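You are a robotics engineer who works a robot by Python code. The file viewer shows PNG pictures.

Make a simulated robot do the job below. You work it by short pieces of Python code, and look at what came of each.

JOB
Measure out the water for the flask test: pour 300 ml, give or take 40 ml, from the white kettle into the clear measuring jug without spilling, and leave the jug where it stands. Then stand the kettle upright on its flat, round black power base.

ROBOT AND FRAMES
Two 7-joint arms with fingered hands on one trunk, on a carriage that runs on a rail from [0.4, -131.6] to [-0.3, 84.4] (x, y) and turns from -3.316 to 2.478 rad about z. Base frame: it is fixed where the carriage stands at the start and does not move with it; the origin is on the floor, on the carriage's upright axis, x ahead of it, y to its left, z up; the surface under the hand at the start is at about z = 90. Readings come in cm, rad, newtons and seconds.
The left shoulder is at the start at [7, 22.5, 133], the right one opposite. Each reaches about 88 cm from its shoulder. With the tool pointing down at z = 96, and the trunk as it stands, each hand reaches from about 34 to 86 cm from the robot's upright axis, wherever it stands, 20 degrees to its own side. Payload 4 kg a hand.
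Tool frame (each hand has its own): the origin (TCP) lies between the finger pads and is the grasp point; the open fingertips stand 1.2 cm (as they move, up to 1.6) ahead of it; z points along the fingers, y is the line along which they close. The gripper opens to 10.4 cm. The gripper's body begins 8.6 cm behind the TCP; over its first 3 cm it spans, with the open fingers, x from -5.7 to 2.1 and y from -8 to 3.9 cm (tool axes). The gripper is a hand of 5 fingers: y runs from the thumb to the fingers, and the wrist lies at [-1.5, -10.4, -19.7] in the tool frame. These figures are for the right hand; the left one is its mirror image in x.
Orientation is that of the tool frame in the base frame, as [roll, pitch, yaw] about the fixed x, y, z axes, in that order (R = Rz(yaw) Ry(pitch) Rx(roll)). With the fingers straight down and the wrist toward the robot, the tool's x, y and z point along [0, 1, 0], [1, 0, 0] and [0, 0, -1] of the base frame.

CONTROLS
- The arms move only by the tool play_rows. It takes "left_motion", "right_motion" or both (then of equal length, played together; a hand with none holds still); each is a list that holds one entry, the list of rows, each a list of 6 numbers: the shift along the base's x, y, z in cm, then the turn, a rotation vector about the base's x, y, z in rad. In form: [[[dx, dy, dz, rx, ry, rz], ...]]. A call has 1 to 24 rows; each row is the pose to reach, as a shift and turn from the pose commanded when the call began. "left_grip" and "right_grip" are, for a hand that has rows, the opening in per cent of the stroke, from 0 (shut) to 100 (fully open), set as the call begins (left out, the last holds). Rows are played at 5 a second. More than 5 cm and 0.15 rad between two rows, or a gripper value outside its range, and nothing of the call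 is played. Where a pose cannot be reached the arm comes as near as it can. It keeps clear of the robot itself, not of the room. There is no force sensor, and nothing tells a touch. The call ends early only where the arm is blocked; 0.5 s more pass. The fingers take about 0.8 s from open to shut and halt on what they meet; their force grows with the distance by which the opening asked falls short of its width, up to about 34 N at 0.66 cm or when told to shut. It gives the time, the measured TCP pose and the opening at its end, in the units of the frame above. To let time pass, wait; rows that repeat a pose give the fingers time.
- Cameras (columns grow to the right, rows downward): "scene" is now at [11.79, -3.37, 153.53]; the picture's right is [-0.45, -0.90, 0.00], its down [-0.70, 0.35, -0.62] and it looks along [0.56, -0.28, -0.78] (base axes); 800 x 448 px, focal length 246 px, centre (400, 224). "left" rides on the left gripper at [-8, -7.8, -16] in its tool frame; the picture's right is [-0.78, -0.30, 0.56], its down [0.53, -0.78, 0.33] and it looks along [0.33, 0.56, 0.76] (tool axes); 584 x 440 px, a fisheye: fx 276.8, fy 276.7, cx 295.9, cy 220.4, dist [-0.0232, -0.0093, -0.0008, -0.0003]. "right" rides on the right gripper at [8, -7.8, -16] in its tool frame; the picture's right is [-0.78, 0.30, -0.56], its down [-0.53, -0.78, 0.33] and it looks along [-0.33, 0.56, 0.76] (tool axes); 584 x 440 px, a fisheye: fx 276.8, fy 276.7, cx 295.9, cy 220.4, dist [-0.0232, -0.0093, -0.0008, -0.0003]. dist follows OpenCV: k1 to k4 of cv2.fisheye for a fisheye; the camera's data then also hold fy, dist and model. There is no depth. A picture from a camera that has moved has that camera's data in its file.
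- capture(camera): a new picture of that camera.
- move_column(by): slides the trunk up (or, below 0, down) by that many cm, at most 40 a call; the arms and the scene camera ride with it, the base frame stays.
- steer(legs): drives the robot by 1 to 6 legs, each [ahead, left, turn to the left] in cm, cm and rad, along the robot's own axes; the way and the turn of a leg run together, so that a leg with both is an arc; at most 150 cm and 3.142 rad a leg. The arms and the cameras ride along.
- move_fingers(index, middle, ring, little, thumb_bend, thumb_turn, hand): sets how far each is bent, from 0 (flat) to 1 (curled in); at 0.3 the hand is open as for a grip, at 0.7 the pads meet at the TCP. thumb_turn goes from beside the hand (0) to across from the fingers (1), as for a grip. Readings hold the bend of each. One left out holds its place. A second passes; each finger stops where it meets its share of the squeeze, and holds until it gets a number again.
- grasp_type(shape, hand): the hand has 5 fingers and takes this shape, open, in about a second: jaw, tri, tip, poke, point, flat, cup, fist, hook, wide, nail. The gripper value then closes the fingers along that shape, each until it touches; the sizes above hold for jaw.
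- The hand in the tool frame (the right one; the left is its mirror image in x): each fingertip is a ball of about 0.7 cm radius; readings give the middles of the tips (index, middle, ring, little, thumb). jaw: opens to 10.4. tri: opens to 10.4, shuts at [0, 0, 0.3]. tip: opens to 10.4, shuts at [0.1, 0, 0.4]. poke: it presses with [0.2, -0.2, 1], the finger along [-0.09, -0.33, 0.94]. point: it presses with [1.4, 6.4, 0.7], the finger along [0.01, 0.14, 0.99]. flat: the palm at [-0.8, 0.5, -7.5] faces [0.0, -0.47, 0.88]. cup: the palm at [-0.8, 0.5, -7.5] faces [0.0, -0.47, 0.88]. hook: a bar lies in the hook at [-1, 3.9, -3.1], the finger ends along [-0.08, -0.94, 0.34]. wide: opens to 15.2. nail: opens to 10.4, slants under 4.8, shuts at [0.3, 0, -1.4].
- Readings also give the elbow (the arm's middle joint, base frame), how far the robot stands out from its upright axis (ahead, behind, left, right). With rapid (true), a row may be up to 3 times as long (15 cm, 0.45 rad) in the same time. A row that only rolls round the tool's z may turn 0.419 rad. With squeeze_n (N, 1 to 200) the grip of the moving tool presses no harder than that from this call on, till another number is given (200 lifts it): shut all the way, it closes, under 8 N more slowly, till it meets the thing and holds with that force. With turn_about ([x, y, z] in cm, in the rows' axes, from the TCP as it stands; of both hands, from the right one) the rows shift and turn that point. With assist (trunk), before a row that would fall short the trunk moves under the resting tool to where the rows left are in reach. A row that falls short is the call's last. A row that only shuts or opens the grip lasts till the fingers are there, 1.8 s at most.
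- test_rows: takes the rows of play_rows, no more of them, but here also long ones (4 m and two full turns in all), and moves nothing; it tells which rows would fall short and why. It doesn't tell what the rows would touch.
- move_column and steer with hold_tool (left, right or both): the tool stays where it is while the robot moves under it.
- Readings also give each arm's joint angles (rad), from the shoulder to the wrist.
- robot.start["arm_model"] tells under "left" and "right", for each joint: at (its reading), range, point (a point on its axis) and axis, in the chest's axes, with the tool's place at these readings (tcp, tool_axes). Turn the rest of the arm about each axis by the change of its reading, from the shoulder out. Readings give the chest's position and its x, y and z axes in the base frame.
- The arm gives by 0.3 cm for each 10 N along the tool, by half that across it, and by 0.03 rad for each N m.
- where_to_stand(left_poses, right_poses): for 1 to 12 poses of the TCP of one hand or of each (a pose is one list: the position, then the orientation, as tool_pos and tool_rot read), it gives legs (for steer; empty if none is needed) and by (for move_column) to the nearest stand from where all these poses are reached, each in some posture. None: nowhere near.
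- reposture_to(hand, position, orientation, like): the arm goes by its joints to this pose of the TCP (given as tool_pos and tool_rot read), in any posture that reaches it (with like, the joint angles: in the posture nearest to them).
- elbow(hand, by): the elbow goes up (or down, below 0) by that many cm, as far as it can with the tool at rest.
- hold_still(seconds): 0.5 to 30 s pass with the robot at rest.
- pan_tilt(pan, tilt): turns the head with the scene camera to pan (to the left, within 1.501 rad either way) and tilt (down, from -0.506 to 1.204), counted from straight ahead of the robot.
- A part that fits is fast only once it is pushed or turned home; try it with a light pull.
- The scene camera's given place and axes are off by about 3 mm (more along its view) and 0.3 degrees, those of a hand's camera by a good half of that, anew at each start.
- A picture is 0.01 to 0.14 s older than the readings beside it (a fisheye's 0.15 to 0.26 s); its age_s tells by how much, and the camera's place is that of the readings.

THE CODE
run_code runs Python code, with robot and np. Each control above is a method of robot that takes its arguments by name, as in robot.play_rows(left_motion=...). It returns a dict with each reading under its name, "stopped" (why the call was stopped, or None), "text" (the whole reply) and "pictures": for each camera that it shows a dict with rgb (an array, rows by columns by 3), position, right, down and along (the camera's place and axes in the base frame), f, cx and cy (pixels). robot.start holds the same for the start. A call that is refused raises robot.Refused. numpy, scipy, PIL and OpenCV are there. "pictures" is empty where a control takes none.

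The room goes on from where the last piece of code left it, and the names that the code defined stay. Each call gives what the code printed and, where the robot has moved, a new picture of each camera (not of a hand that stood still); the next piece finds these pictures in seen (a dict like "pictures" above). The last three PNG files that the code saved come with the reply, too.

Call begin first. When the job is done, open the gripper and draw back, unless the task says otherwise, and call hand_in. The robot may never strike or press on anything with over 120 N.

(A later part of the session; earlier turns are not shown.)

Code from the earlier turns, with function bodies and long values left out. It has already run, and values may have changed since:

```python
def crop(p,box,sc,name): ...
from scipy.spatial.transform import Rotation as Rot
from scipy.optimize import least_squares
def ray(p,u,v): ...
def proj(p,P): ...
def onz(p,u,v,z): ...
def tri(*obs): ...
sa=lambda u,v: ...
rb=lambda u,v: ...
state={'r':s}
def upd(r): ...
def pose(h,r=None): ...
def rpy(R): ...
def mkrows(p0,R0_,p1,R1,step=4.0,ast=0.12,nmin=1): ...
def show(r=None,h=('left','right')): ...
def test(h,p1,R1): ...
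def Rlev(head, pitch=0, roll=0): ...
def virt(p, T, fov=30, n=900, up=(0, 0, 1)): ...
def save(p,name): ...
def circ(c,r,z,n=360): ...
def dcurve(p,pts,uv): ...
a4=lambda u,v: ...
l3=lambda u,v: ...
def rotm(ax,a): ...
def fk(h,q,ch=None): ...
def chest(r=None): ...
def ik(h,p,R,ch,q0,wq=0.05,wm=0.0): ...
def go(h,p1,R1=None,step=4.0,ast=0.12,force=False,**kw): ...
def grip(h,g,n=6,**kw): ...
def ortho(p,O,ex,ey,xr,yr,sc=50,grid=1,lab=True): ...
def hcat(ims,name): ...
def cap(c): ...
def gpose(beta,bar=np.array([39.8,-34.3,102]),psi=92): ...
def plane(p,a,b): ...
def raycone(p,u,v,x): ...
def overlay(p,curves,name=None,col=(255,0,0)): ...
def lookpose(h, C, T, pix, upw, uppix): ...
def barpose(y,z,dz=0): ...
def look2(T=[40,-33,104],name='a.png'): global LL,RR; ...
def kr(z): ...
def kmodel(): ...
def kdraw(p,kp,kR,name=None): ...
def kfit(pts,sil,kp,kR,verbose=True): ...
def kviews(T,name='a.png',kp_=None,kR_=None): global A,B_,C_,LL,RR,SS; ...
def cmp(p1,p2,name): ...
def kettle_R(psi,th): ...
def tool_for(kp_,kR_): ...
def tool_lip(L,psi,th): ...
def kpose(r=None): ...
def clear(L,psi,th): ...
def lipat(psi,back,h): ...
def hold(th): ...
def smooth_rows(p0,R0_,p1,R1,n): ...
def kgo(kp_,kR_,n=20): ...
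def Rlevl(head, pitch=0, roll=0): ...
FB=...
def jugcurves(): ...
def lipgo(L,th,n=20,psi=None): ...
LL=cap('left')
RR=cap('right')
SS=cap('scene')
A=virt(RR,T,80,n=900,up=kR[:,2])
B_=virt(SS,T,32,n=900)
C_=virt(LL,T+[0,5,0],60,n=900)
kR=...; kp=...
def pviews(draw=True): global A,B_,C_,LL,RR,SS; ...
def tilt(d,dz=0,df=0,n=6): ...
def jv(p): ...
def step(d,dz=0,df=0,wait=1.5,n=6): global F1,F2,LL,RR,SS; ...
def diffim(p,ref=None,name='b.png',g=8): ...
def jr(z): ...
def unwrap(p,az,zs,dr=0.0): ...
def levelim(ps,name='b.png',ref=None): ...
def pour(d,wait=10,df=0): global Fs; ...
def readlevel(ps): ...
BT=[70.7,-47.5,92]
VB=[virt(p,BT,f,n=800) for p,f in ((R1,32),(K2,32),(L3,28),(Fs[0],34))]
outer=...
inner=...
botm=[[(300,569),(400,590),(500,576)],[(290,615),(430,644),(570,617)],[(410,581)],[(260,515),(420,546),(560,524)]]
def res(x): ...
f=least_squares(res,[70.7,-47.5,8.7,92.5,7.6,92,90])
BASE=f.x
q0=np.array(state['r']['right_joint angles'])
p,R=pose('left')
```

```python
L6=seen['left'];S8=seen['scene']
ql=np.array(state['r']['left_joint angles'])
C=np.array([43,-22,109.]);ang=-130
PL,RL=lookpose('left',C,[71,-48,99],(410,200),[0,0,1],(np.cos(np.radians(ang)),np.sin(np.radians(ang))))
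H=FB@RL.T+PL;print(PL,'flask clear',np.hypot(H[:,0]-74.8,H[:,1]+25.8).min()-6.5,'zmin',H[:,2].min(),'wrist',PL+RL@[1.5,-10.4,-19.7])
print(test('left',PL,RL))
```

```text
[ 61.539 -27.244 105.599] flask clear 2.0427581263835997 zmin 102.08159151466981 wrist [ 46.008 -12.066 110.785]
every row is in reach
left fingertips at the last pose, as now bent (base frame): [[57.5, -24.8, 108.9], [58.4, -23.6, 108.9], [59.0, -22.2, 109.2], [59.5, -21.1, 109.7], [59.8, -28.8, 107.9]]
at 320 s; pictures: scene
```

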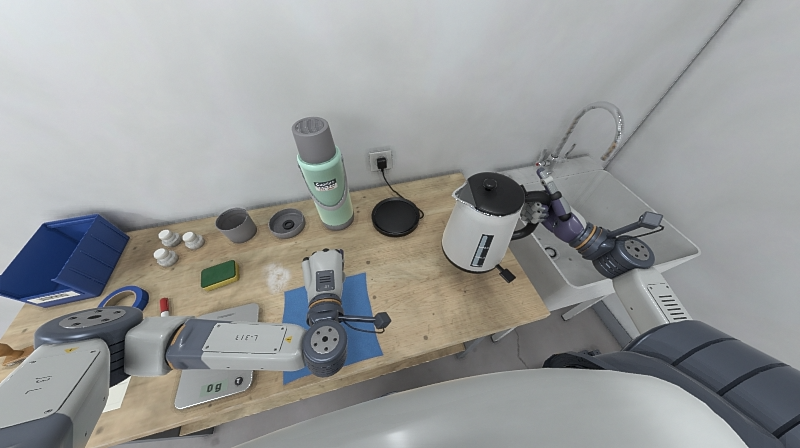

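```python
C=np.array([39,-22,108.]);ang=-130
PL,RL=lookpose('left',C,[71,-48,99],(410,200),[0,0,1],(np.cos(np.radians(ang)),np.sin(np.radians(ang))))
H=FB@RL.T+PL;print(PL,'flask clear',np.hypot(H[:,0]-74.8,H[:,1]+25.8).min()-6.5,'zmin',H[:,2].min())
r=go('left',PL,RL,step=2.5,ast=0.08);show(h='left')
upd(robot.hold_still(seconds=0.6));L7=cap('left');S8=cap('scene')
def basecurves(): return [circ(BASE,BASE[2],BASE[3],90),circ(BASE,BASE[4],BASE[5],90)]
gam=lambda im:im.point(lambda x:min(255,int(255*(x/255)**0.6)))
VL7=virt(L7,BT,30,n=900);VS8=virt(S8,BT,18,n=900)
hcat([gam(overlay(v,basecurves())) for v in (VL7,VS8)],'a.png')
```

```text
[ 57.942 -26.088 105.306] flask clear 6.199323914065296 zmin 101.61558119389348
left [58.03, -26.1, 105.3] [2.241, -0.144, 0.899] w 0.0 q [1.141, 0.716, -2.04, 1.679, -1.271, -0.822, 2.391] elb [31.11, 11.04, 130.08]
t 322.1 base [0.29, -32.6, -0.002] chest [0.36, -32.76, 142.26]
at 323 s; pictures: scene, left, a.png
```

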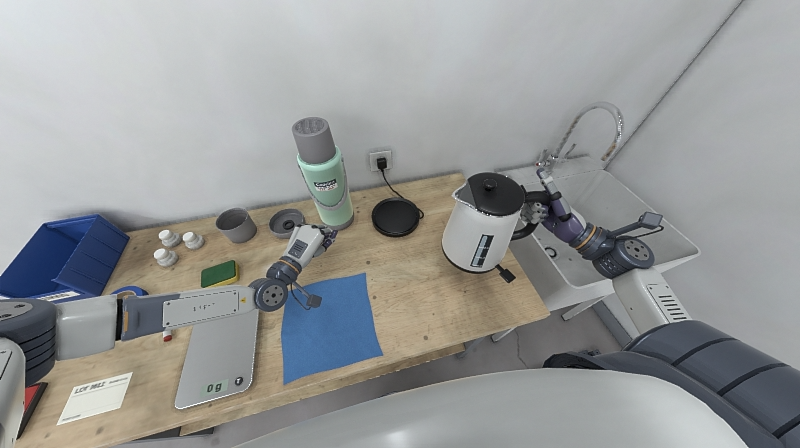

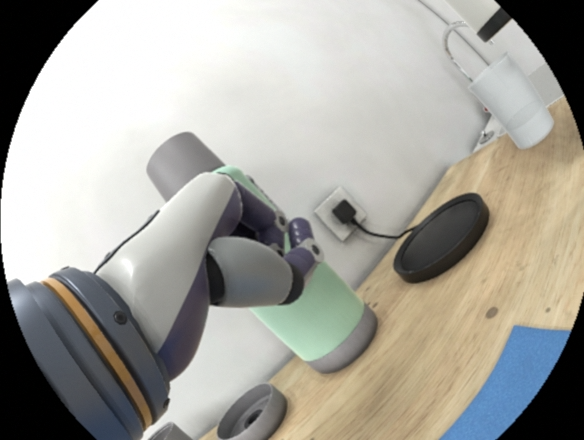

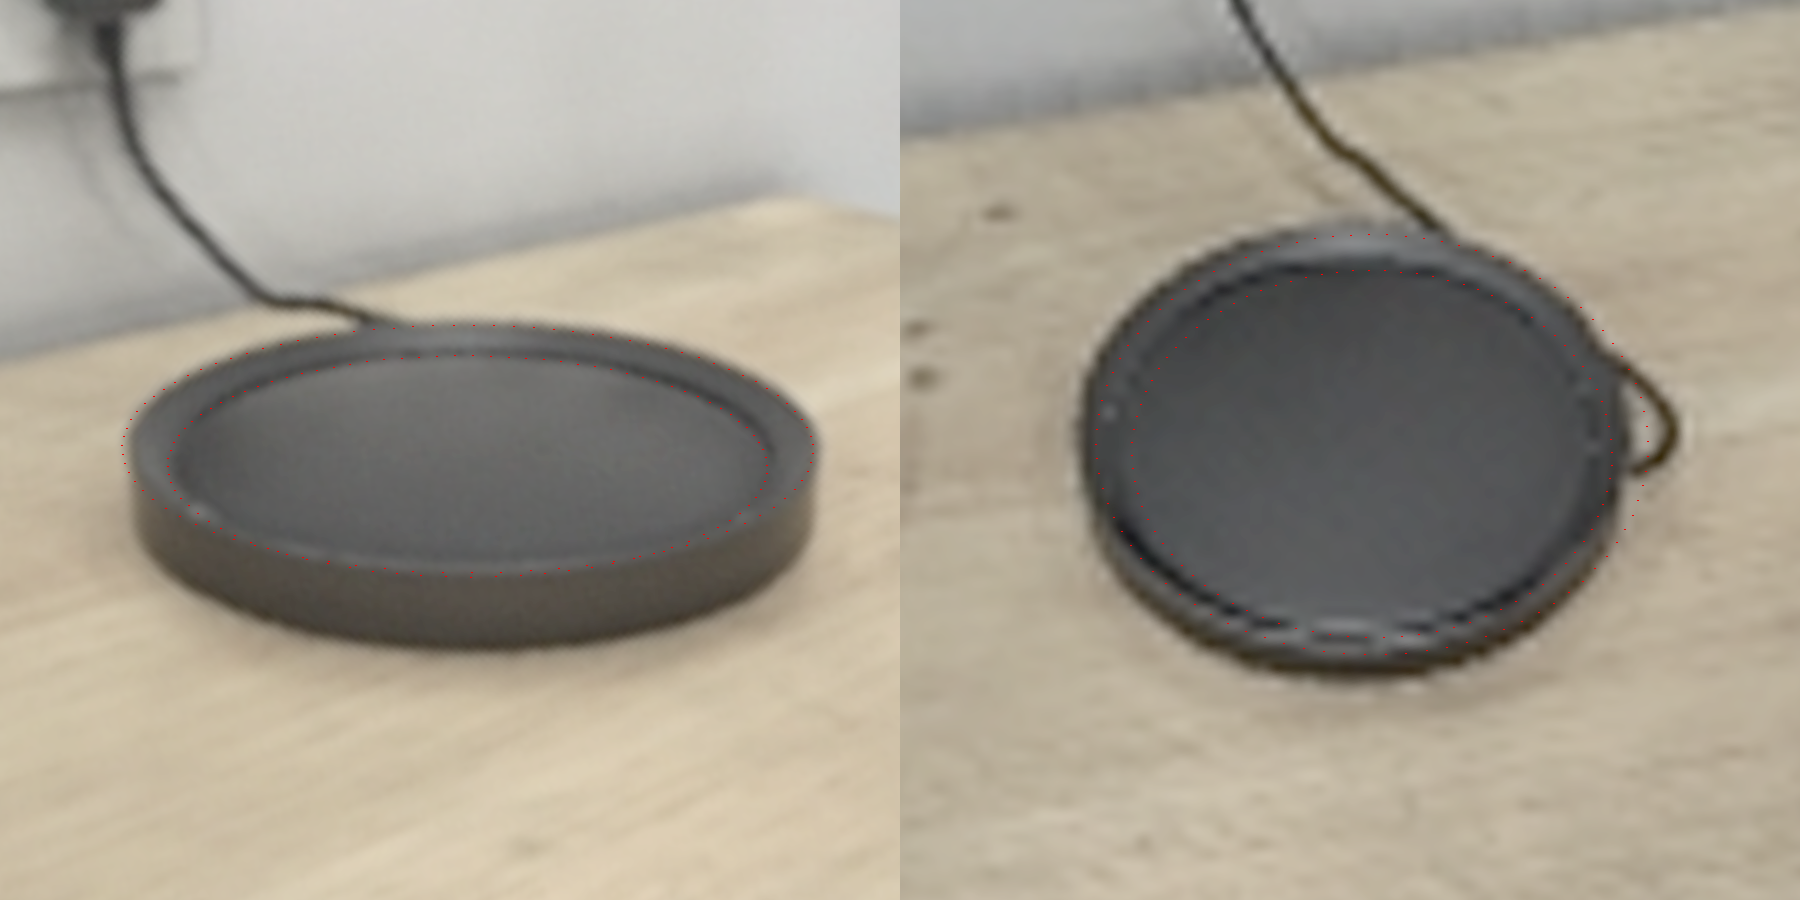

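```python
r=kgo([58,-52,108.5],kettle_R(50,0),n=22);show(h='right')
r=kgo([BASE[0],BASE[1],99],kettle_R(35,0),n=22);show(h='right')
r=upd(robot.hold_still(seconds=0.8));print(r['right_fingertips'])
# local correction of the head camera, from the base's outline
_a=proj(S8,[BASE[0],BASE[1],BASE[3]])[0];_o,_d=ray(VS8,*(proj(VS8,[BASE[0],BASE[1],BASE[3]])[0]+[-18,-10]));_b=proj(S8,_o+_d*90)[0];DS=_b-_a;print(DS)
def caps():
    p=dict(cap('scene'));p['cx']+=DS[0];p['cy']+=DS[1];return p
def bviews():
    global A,B_,C_,LL,RR,SS,kp,kR
    LL=cap('left');RR=cap('right');SS=caps();kp,kR=kpose();T=kp+kR@[0,0,9]
    A=virt(RR,T,80,n=900);B_=virt(SS,T,26,n=900);C_=virt(LL,T,50,n=900)
    for v,n in((A,'a.png'),(B_,'b.png'),(C_,'c.png')): overlay(v,basecurves()[:1]+[c@kR.T+kp for c in kmodel()],n)
    print('model',kp,Rot.from_matrix(kR).as_euler('ZYX',degrees=True))
bviews()
```

```text
right [53.98, -56.02, 124.39] [0.86, -1.463, 3.137] w 0.09 q [-0.14, 0.864, -0.258, 2.152, 2.251, 0.38, 0.026] elb [6.15, -80.82, 119.83]
t 328.1 base [0.29, -32.6, -0.004] chest [0.38, -32.75, 142.14]
right [65.87, -51.31, 114.73] [0.865, -1.462, 2.86] w 0.08 q [0.166, 0.349, -0.429, 1.642, 1.869, 0.489, 0.019] elb [14.04, -66.23, 110.72]
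t 333.0 base [0.29, -32.6, -0.004] chest [0.43, -32.77, 141.96]
[[0.68, -1.15, -5.8], [-1.06, -1.18, -6.69], [-2.64, -1.33, -7.16], [-4.28, -0.82, -5.95], [5.19, 4.74, -4.15]]
[-1.582 -0.829]
model [ 70.947 -48.392  98.89 ] [34.767  0.131 -0.104]
at 334 s; pictures: scene, right, a.png, b.png, c.png
```

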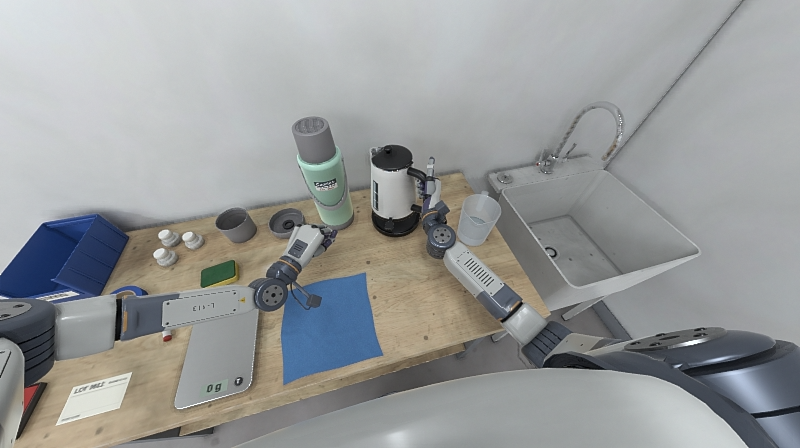

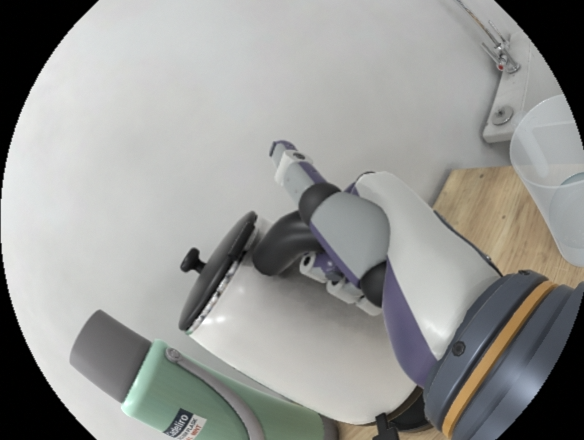

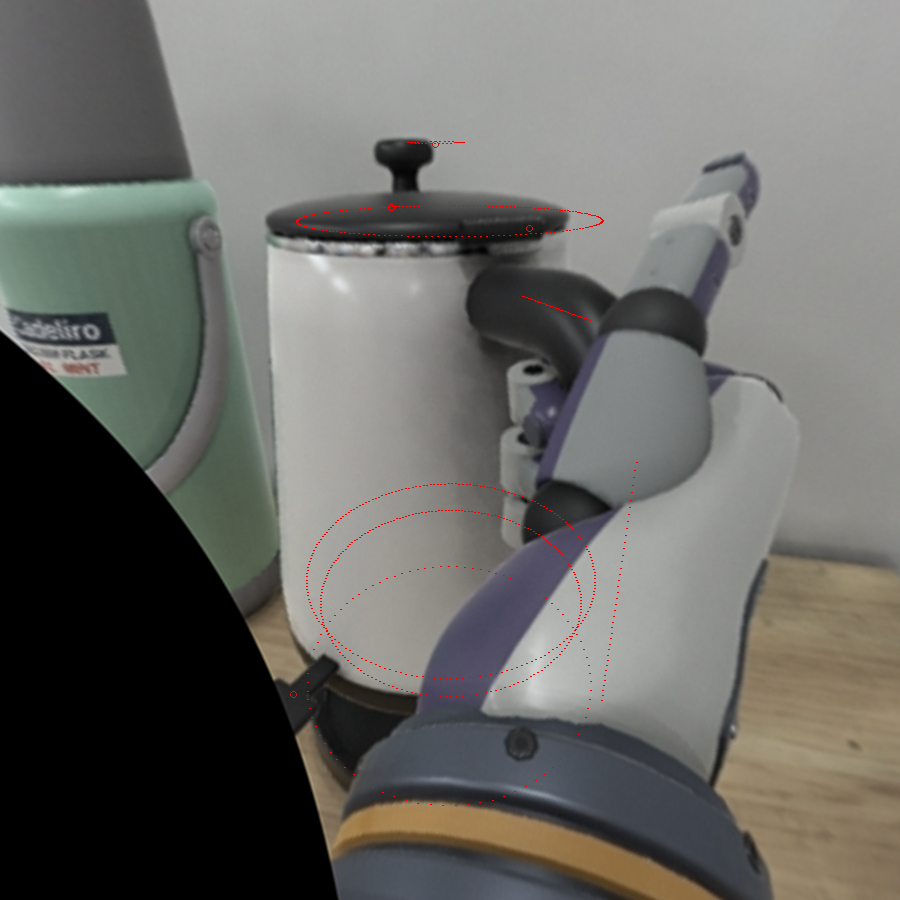

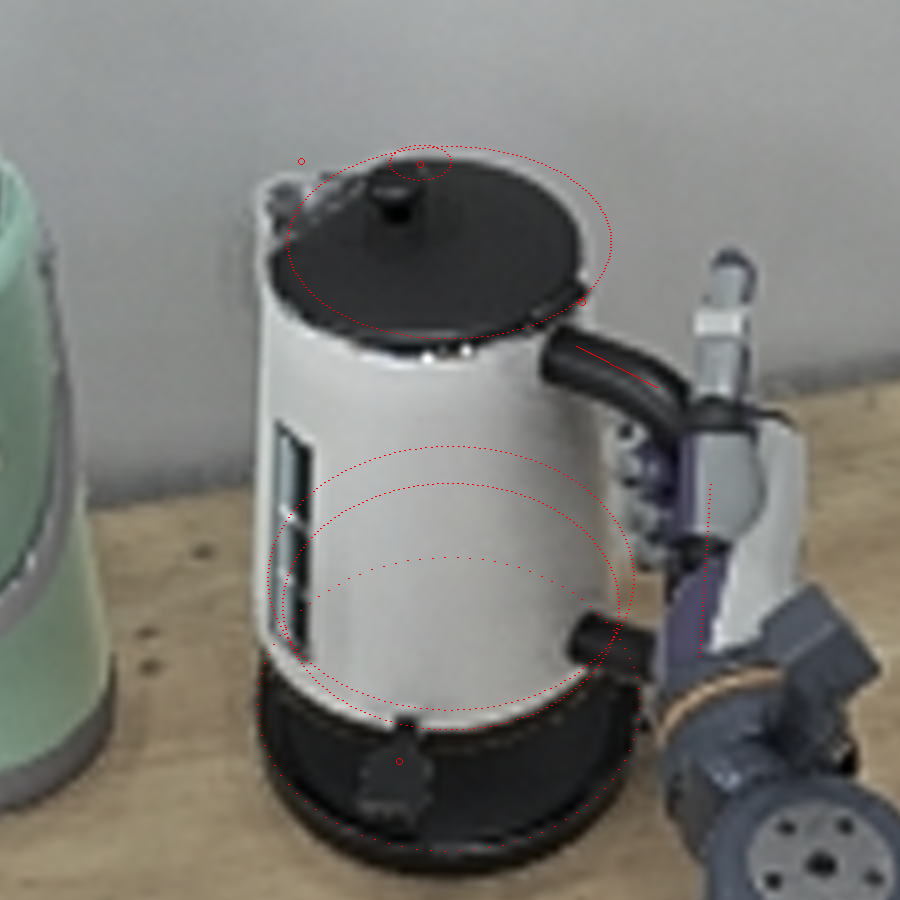

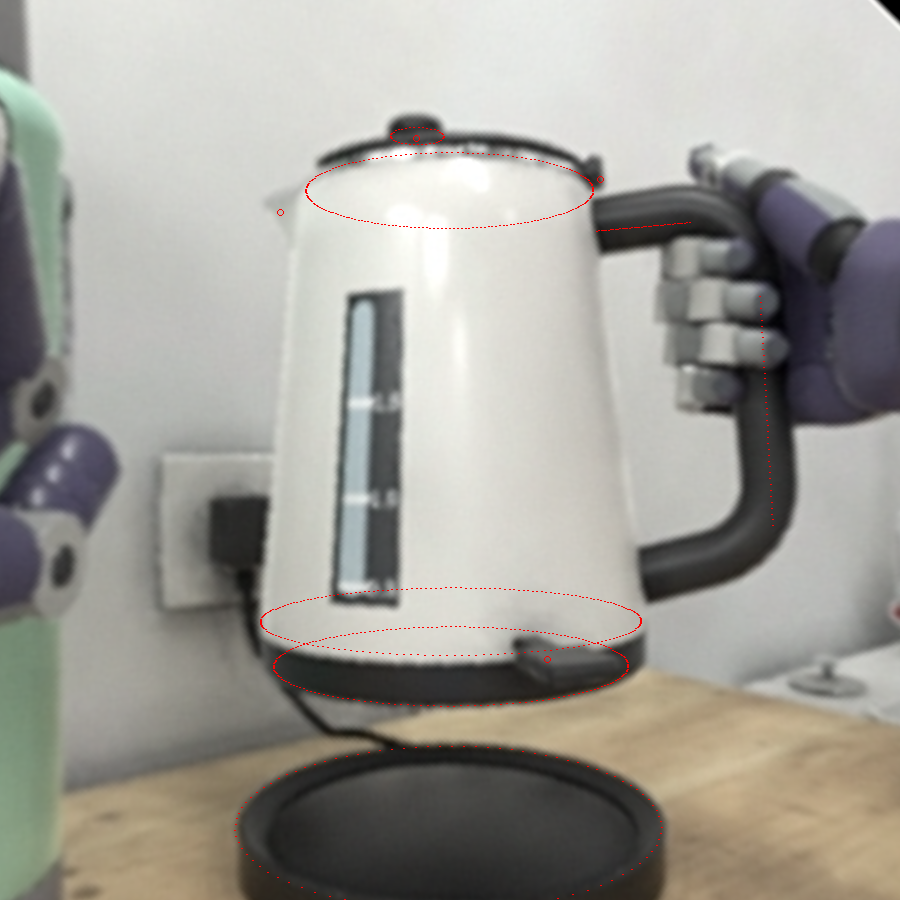

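```python
kp,kR=kfit([(A,'knob',404,146),(A,'hinge',502,225),(C_,'hinge',594,168),(C_,'spout',266,203),(C_,'knob',415,125),(C_,'paddle',578,655),(B_,'knob',394,181),(B_,'paddle',396,782)],
  [(A,268,280),(A,275,450),(A,283,580),(A,567,260),(C_,289,290),(C_,274,450),(C_,262,600),(C_,602,280),(C_,622,440),(C_,636,535),(B_,259,330),(B_,256,590),(B_,590,330),(B_,612,500)],kp,kR)
p,R=pose('right');print('bar in tool',[R.T@(kp+kR@np.array(x)-p) for x in ([-13.15,0,6],[-12.7,0,15])])
KinT=(R.T@(kp-p),R.T@kR)
hcat([kdraw(v,kp,kR) for v in (A,C_)],'a.png')
VV=virt(LL,kp+[0,0,-2],30,n=1000);gam(overlay(VV,basecurves()+[circ([0,0],r_,z_,90)@kR.T+kp for r_,z_ in((7.8,0),(8.0,1.5))])).save('b.png')
```

```text
pos [ 69.806 -47.622  98.986] heading,tilt fwd,roll [37.701  1.396 -0.195] max res 0.27 lowest 98.8
bar in tool [array([-8.824, -0.714, -8.306]), array([ 0.069, -0.054, -7.01 ])]
at 334 s; pictures: a.png, b.png
```

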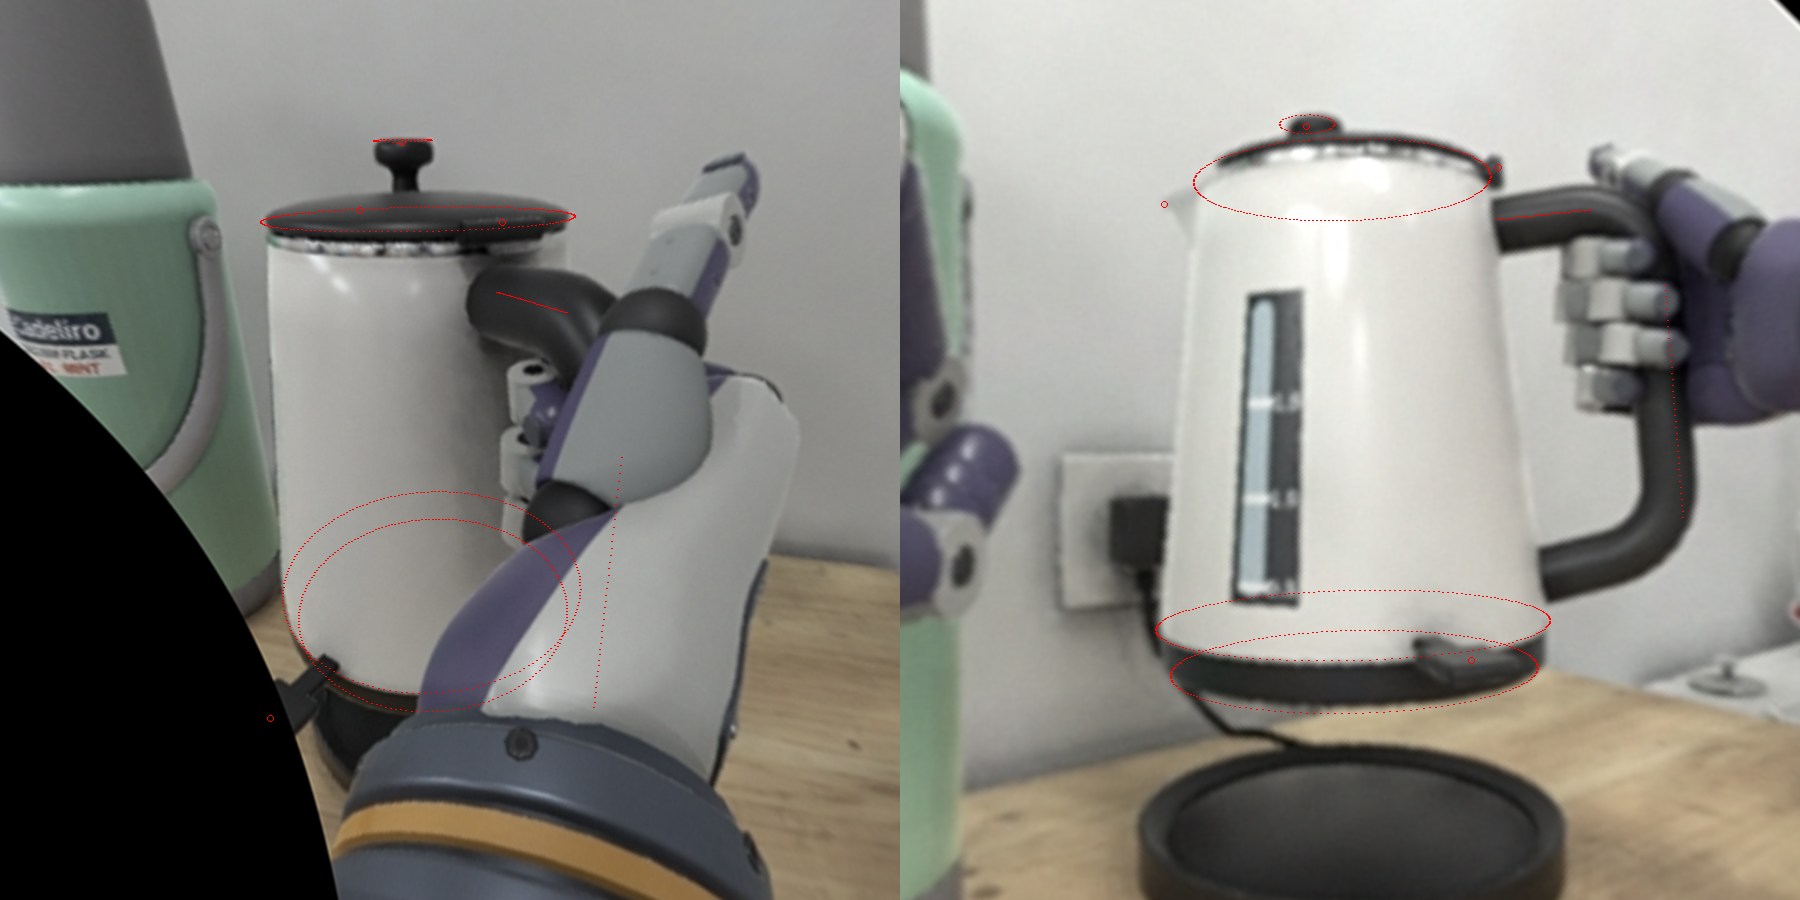

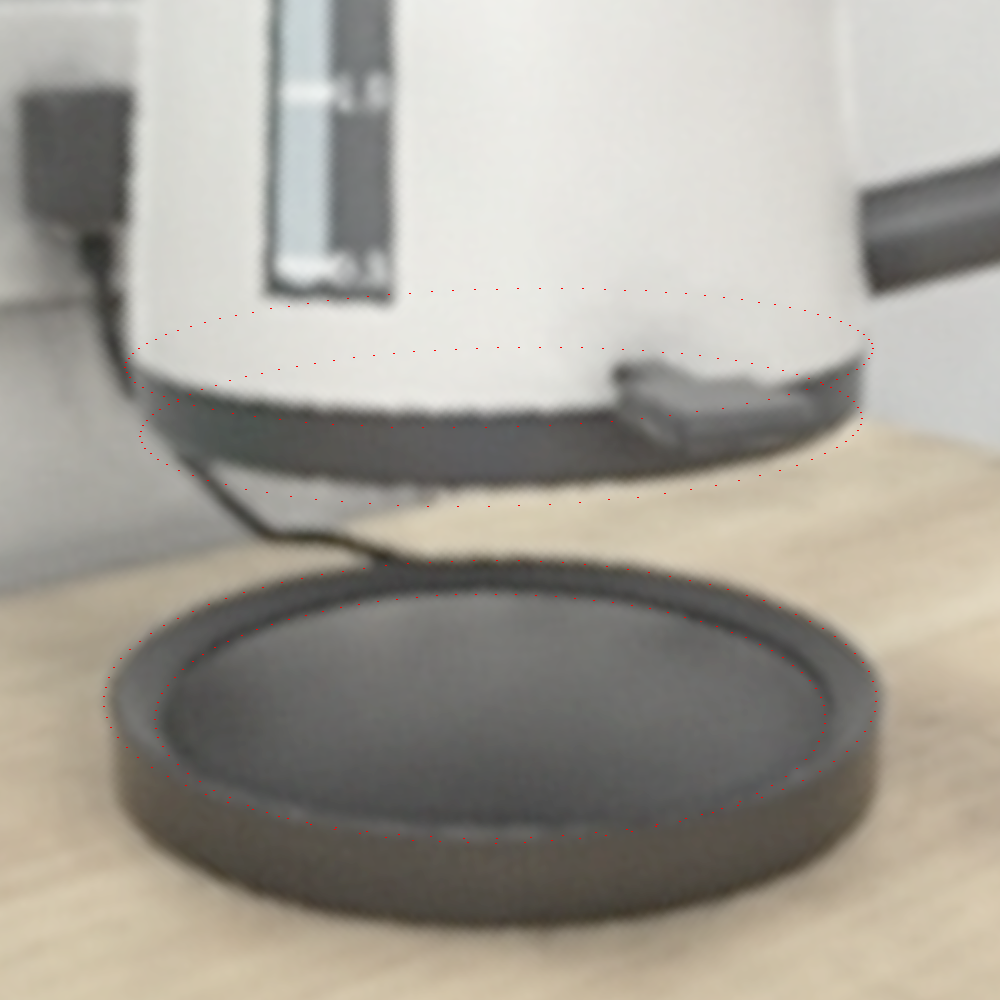

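```python
r=kgo([BASE[0]+0.1,BASE[1]-0.1,93.7],kettle_R(37,0),n=16);show(h='right')
r=upd(robot.hold_still(seconds=0.8))
def fviews():
    global A,B_,C_,LL,RR,SS,kp,kR
    LL=cap('left');RR=cap('right');SS=caps();kp,kR=kpose();T=[BASE[0],BASE[1],94]
    A=virt(RR,T,50,n=1000);B_=virt(SS,T,16,n=1000);C_=virt(LL,T,30,n=1000)
    for v,n in((A,'a.png'),(B_,'b.png'),(C_,'c.png')): gam(overlay(v,basecurves()[:1]+[circ([0,0],r_,z_,90)@kR.T+kp for r_,z_ in((7.8,0),(8.0,1.5))])).save(n)
    print('model',kp,Rot.from_matrix(kR).as_euler('ZYX',degrees=True))
fviews()
```

```text
right [66.8, -52.42, 109.32] [0.653, -1.453, 3.063] w 0.08 q [0.201, 0.344, -0.483, 1.429, 1.522, 0.522, 0.442] elb [15.38, -65.74, 110.84]
t 337.5 base [0.29, -32.59, -0.004] chest [0.44, -32.76, 141.96]
model [ 70.961 -48.439  93.723] [37.269  0.036  0.346]
at 338 s; pictures: scene, right, a.png, b.png, c.png
```

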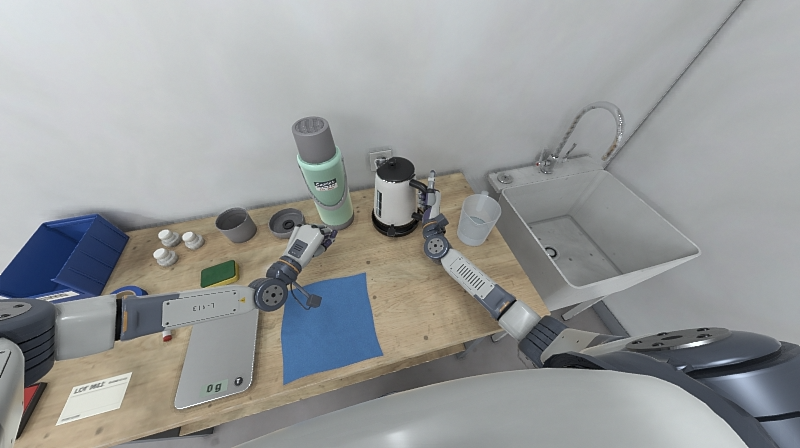

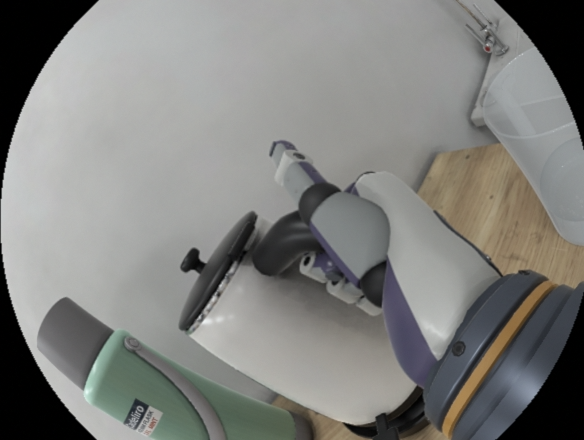

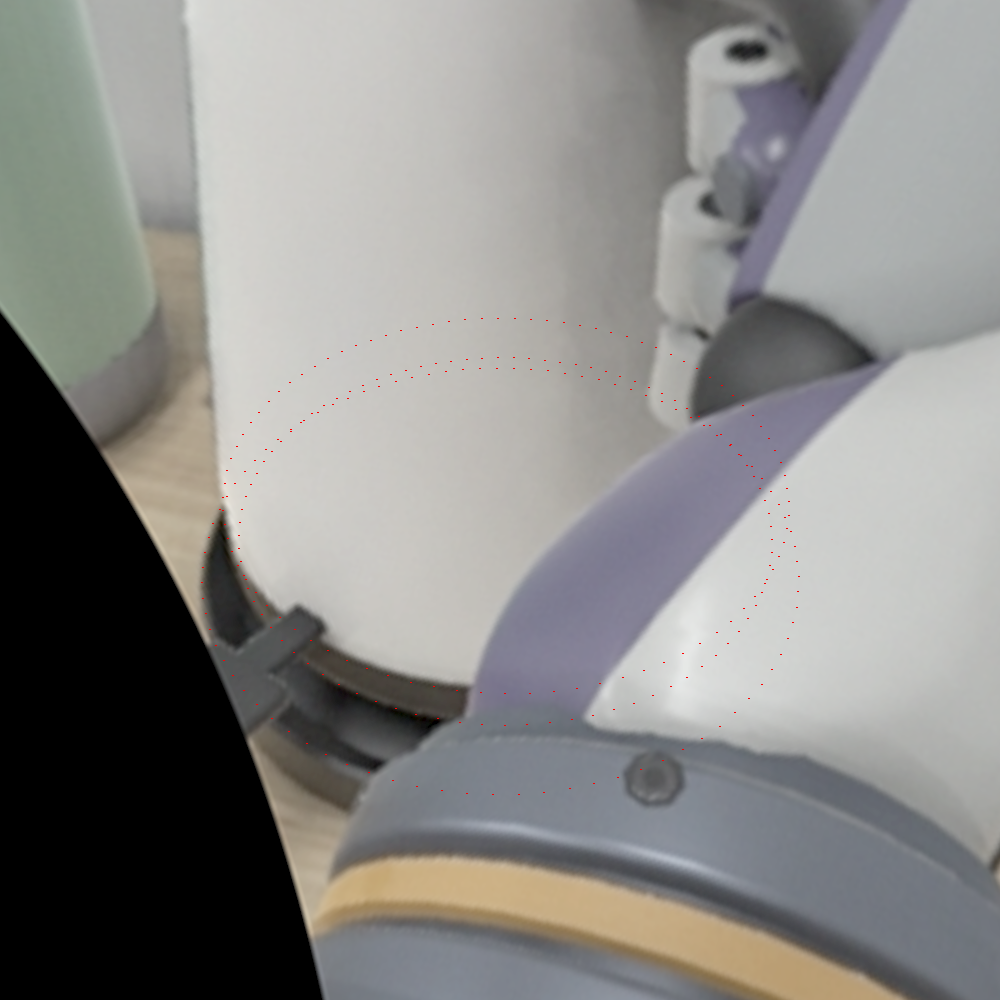

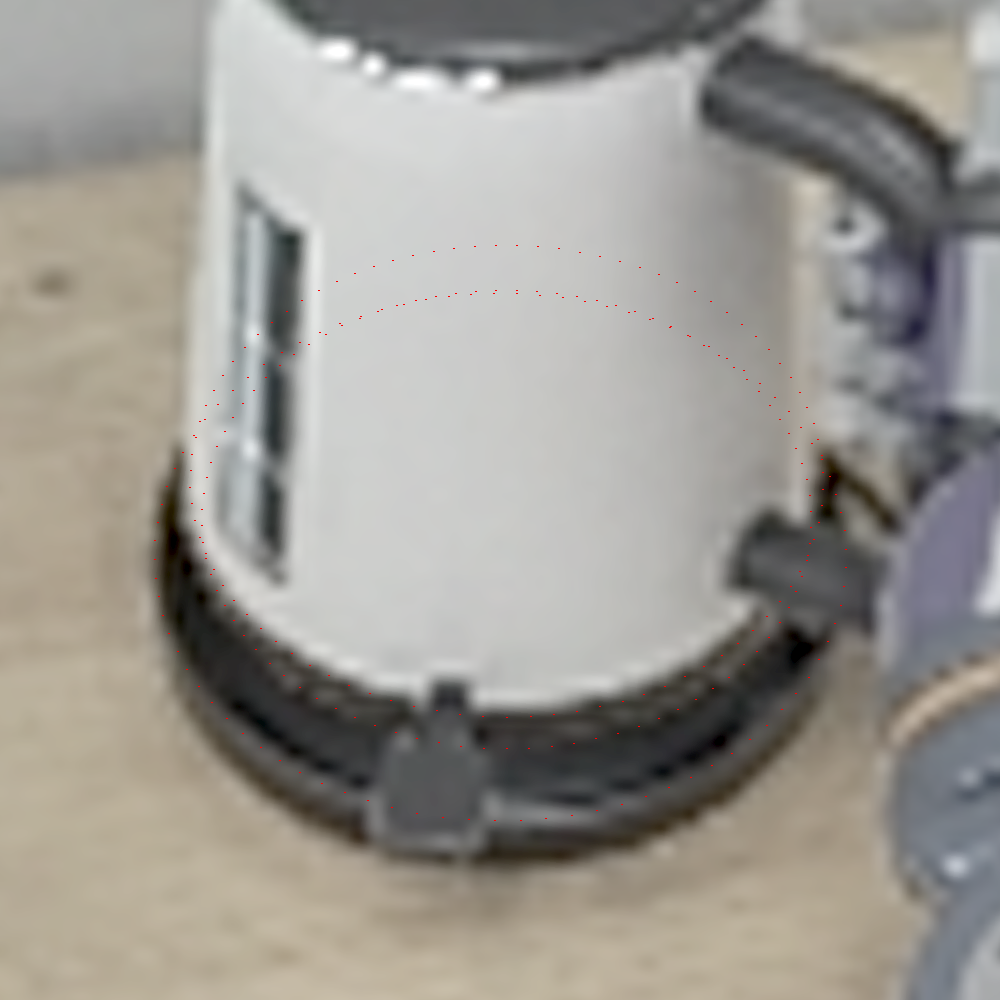

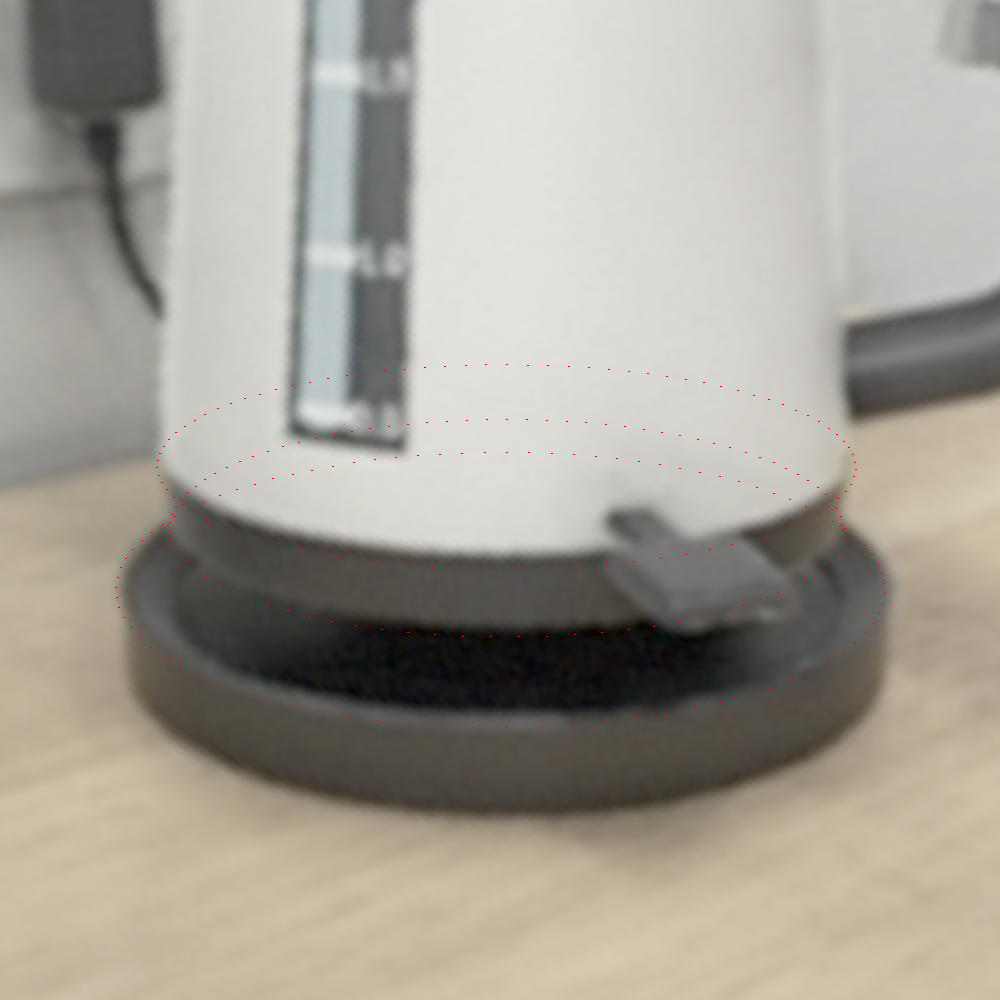

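```python
RRa=RR;Ca=C_
def dmove(d,n=8,rv=(0,0,0)):
    return upd(robot.play_rows(right_motion=[[list(map(float,np.r_[np.array(d)*u,np.array(rv)*u])) for u in (0.5-0.5*np.cos(np.pi*np.arange(1,n+1)/n))]]))
r=dmove([0,0,-1.7],10);r=upd(robot.hold_still(seconds=0.8));fviews();cmp(RRa,RR,'a.png')
```

```text
model [ 70.937 -48.195  92.115] [37.328  0.014  0.371]
at 341 s; pictures: scene, right, b.png, c.png, a.png
```

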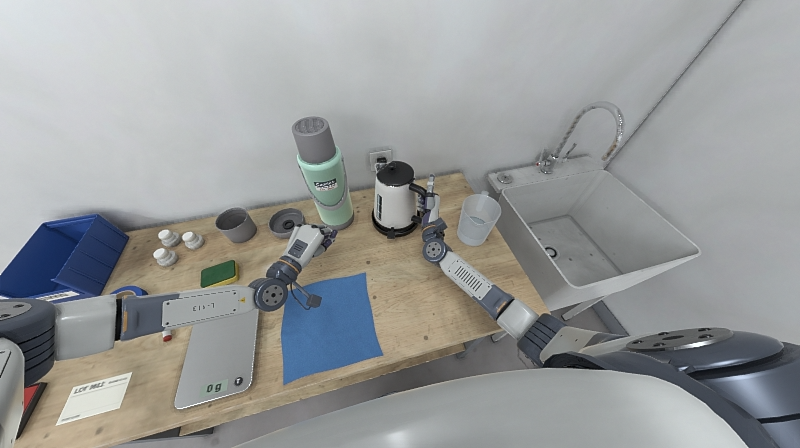

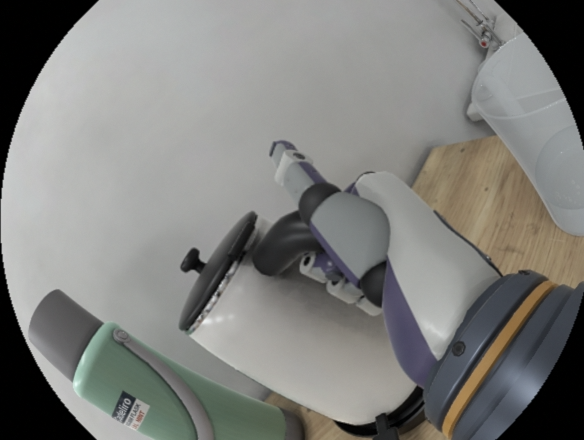

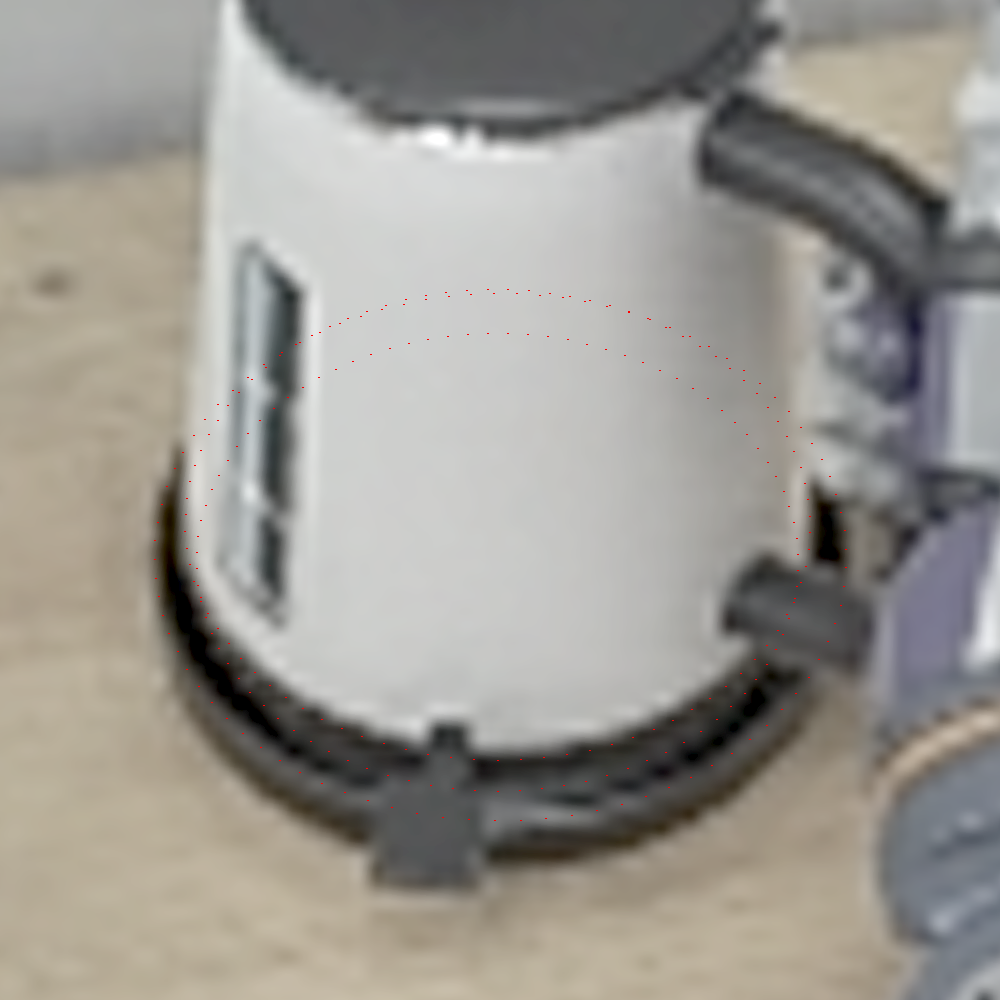

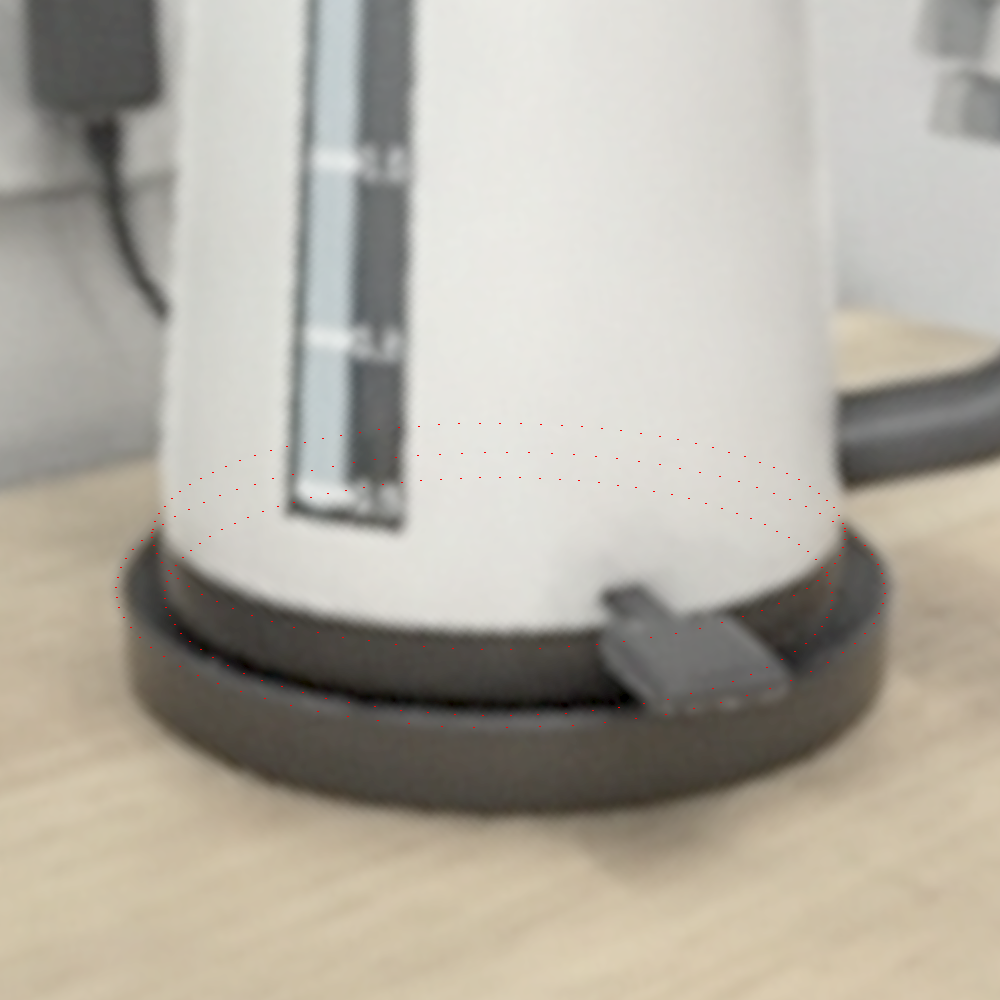

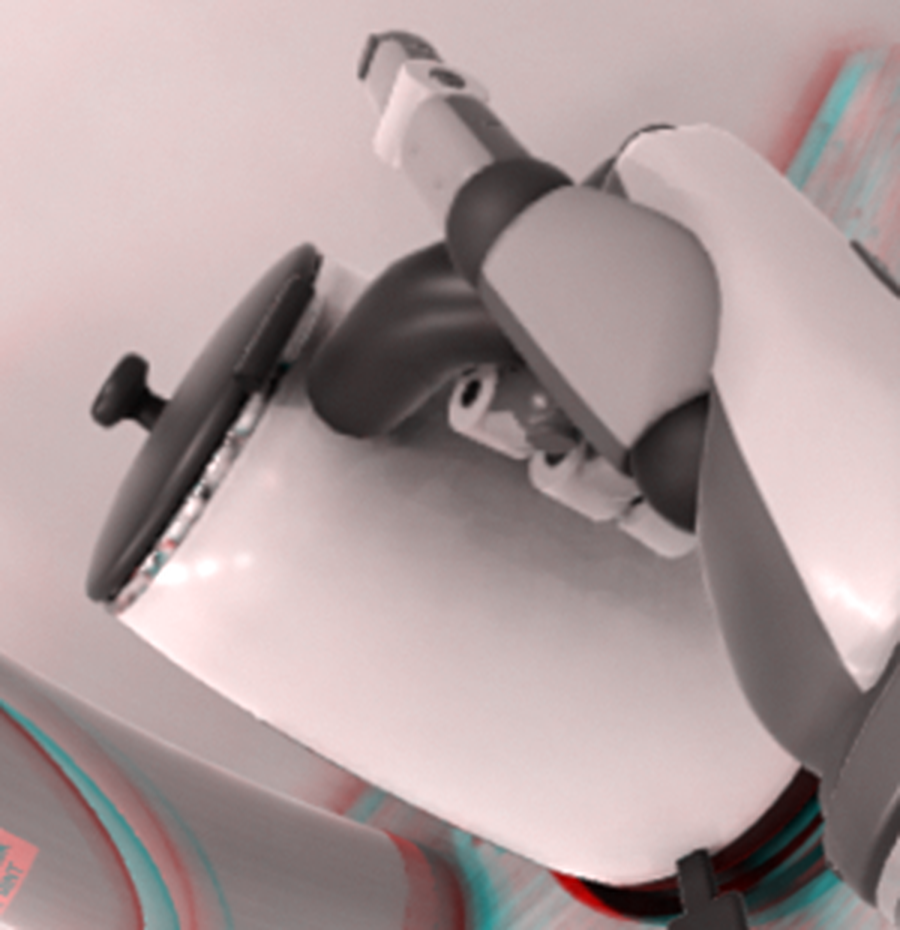

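```python
def footedge():
    L_=cap('left');V=virt(L_,[BASE[0],BASE[1],94],30,n=1000)['rgb'].astype(float).mean(2)
    o=[]
    for u in (230,460,560,820):
        pr=V[520:760,u-8:u+8].mean(1);g_=pr[4:]-pr[:-4];o.append(int(np.argmin(g_))+522)
    return o
print(footedge())
for i in range(3):
    r=dmove([0,0,-0.3],4);r=upd(robot.hold_still(seconds=0.6));print(kpose()[0],footedge())
fviews();cmp(RRa,RR,'a.png')
```

```text
[584, 630, 629, 564]
[ 70.975 -48.215  91.966] [598, 644, 643, 575]
[ 70.923 -48.311  91.838] [601, 646, 646, 574]
[ 70.909 -48.333  91.787] [600, 647, 647, 573]
model [ 70.909 -48.333  91.787] [37.247  0.159 -0.035]
at 346 s; pictures: scene, right, b.png, c.png, a.png
```

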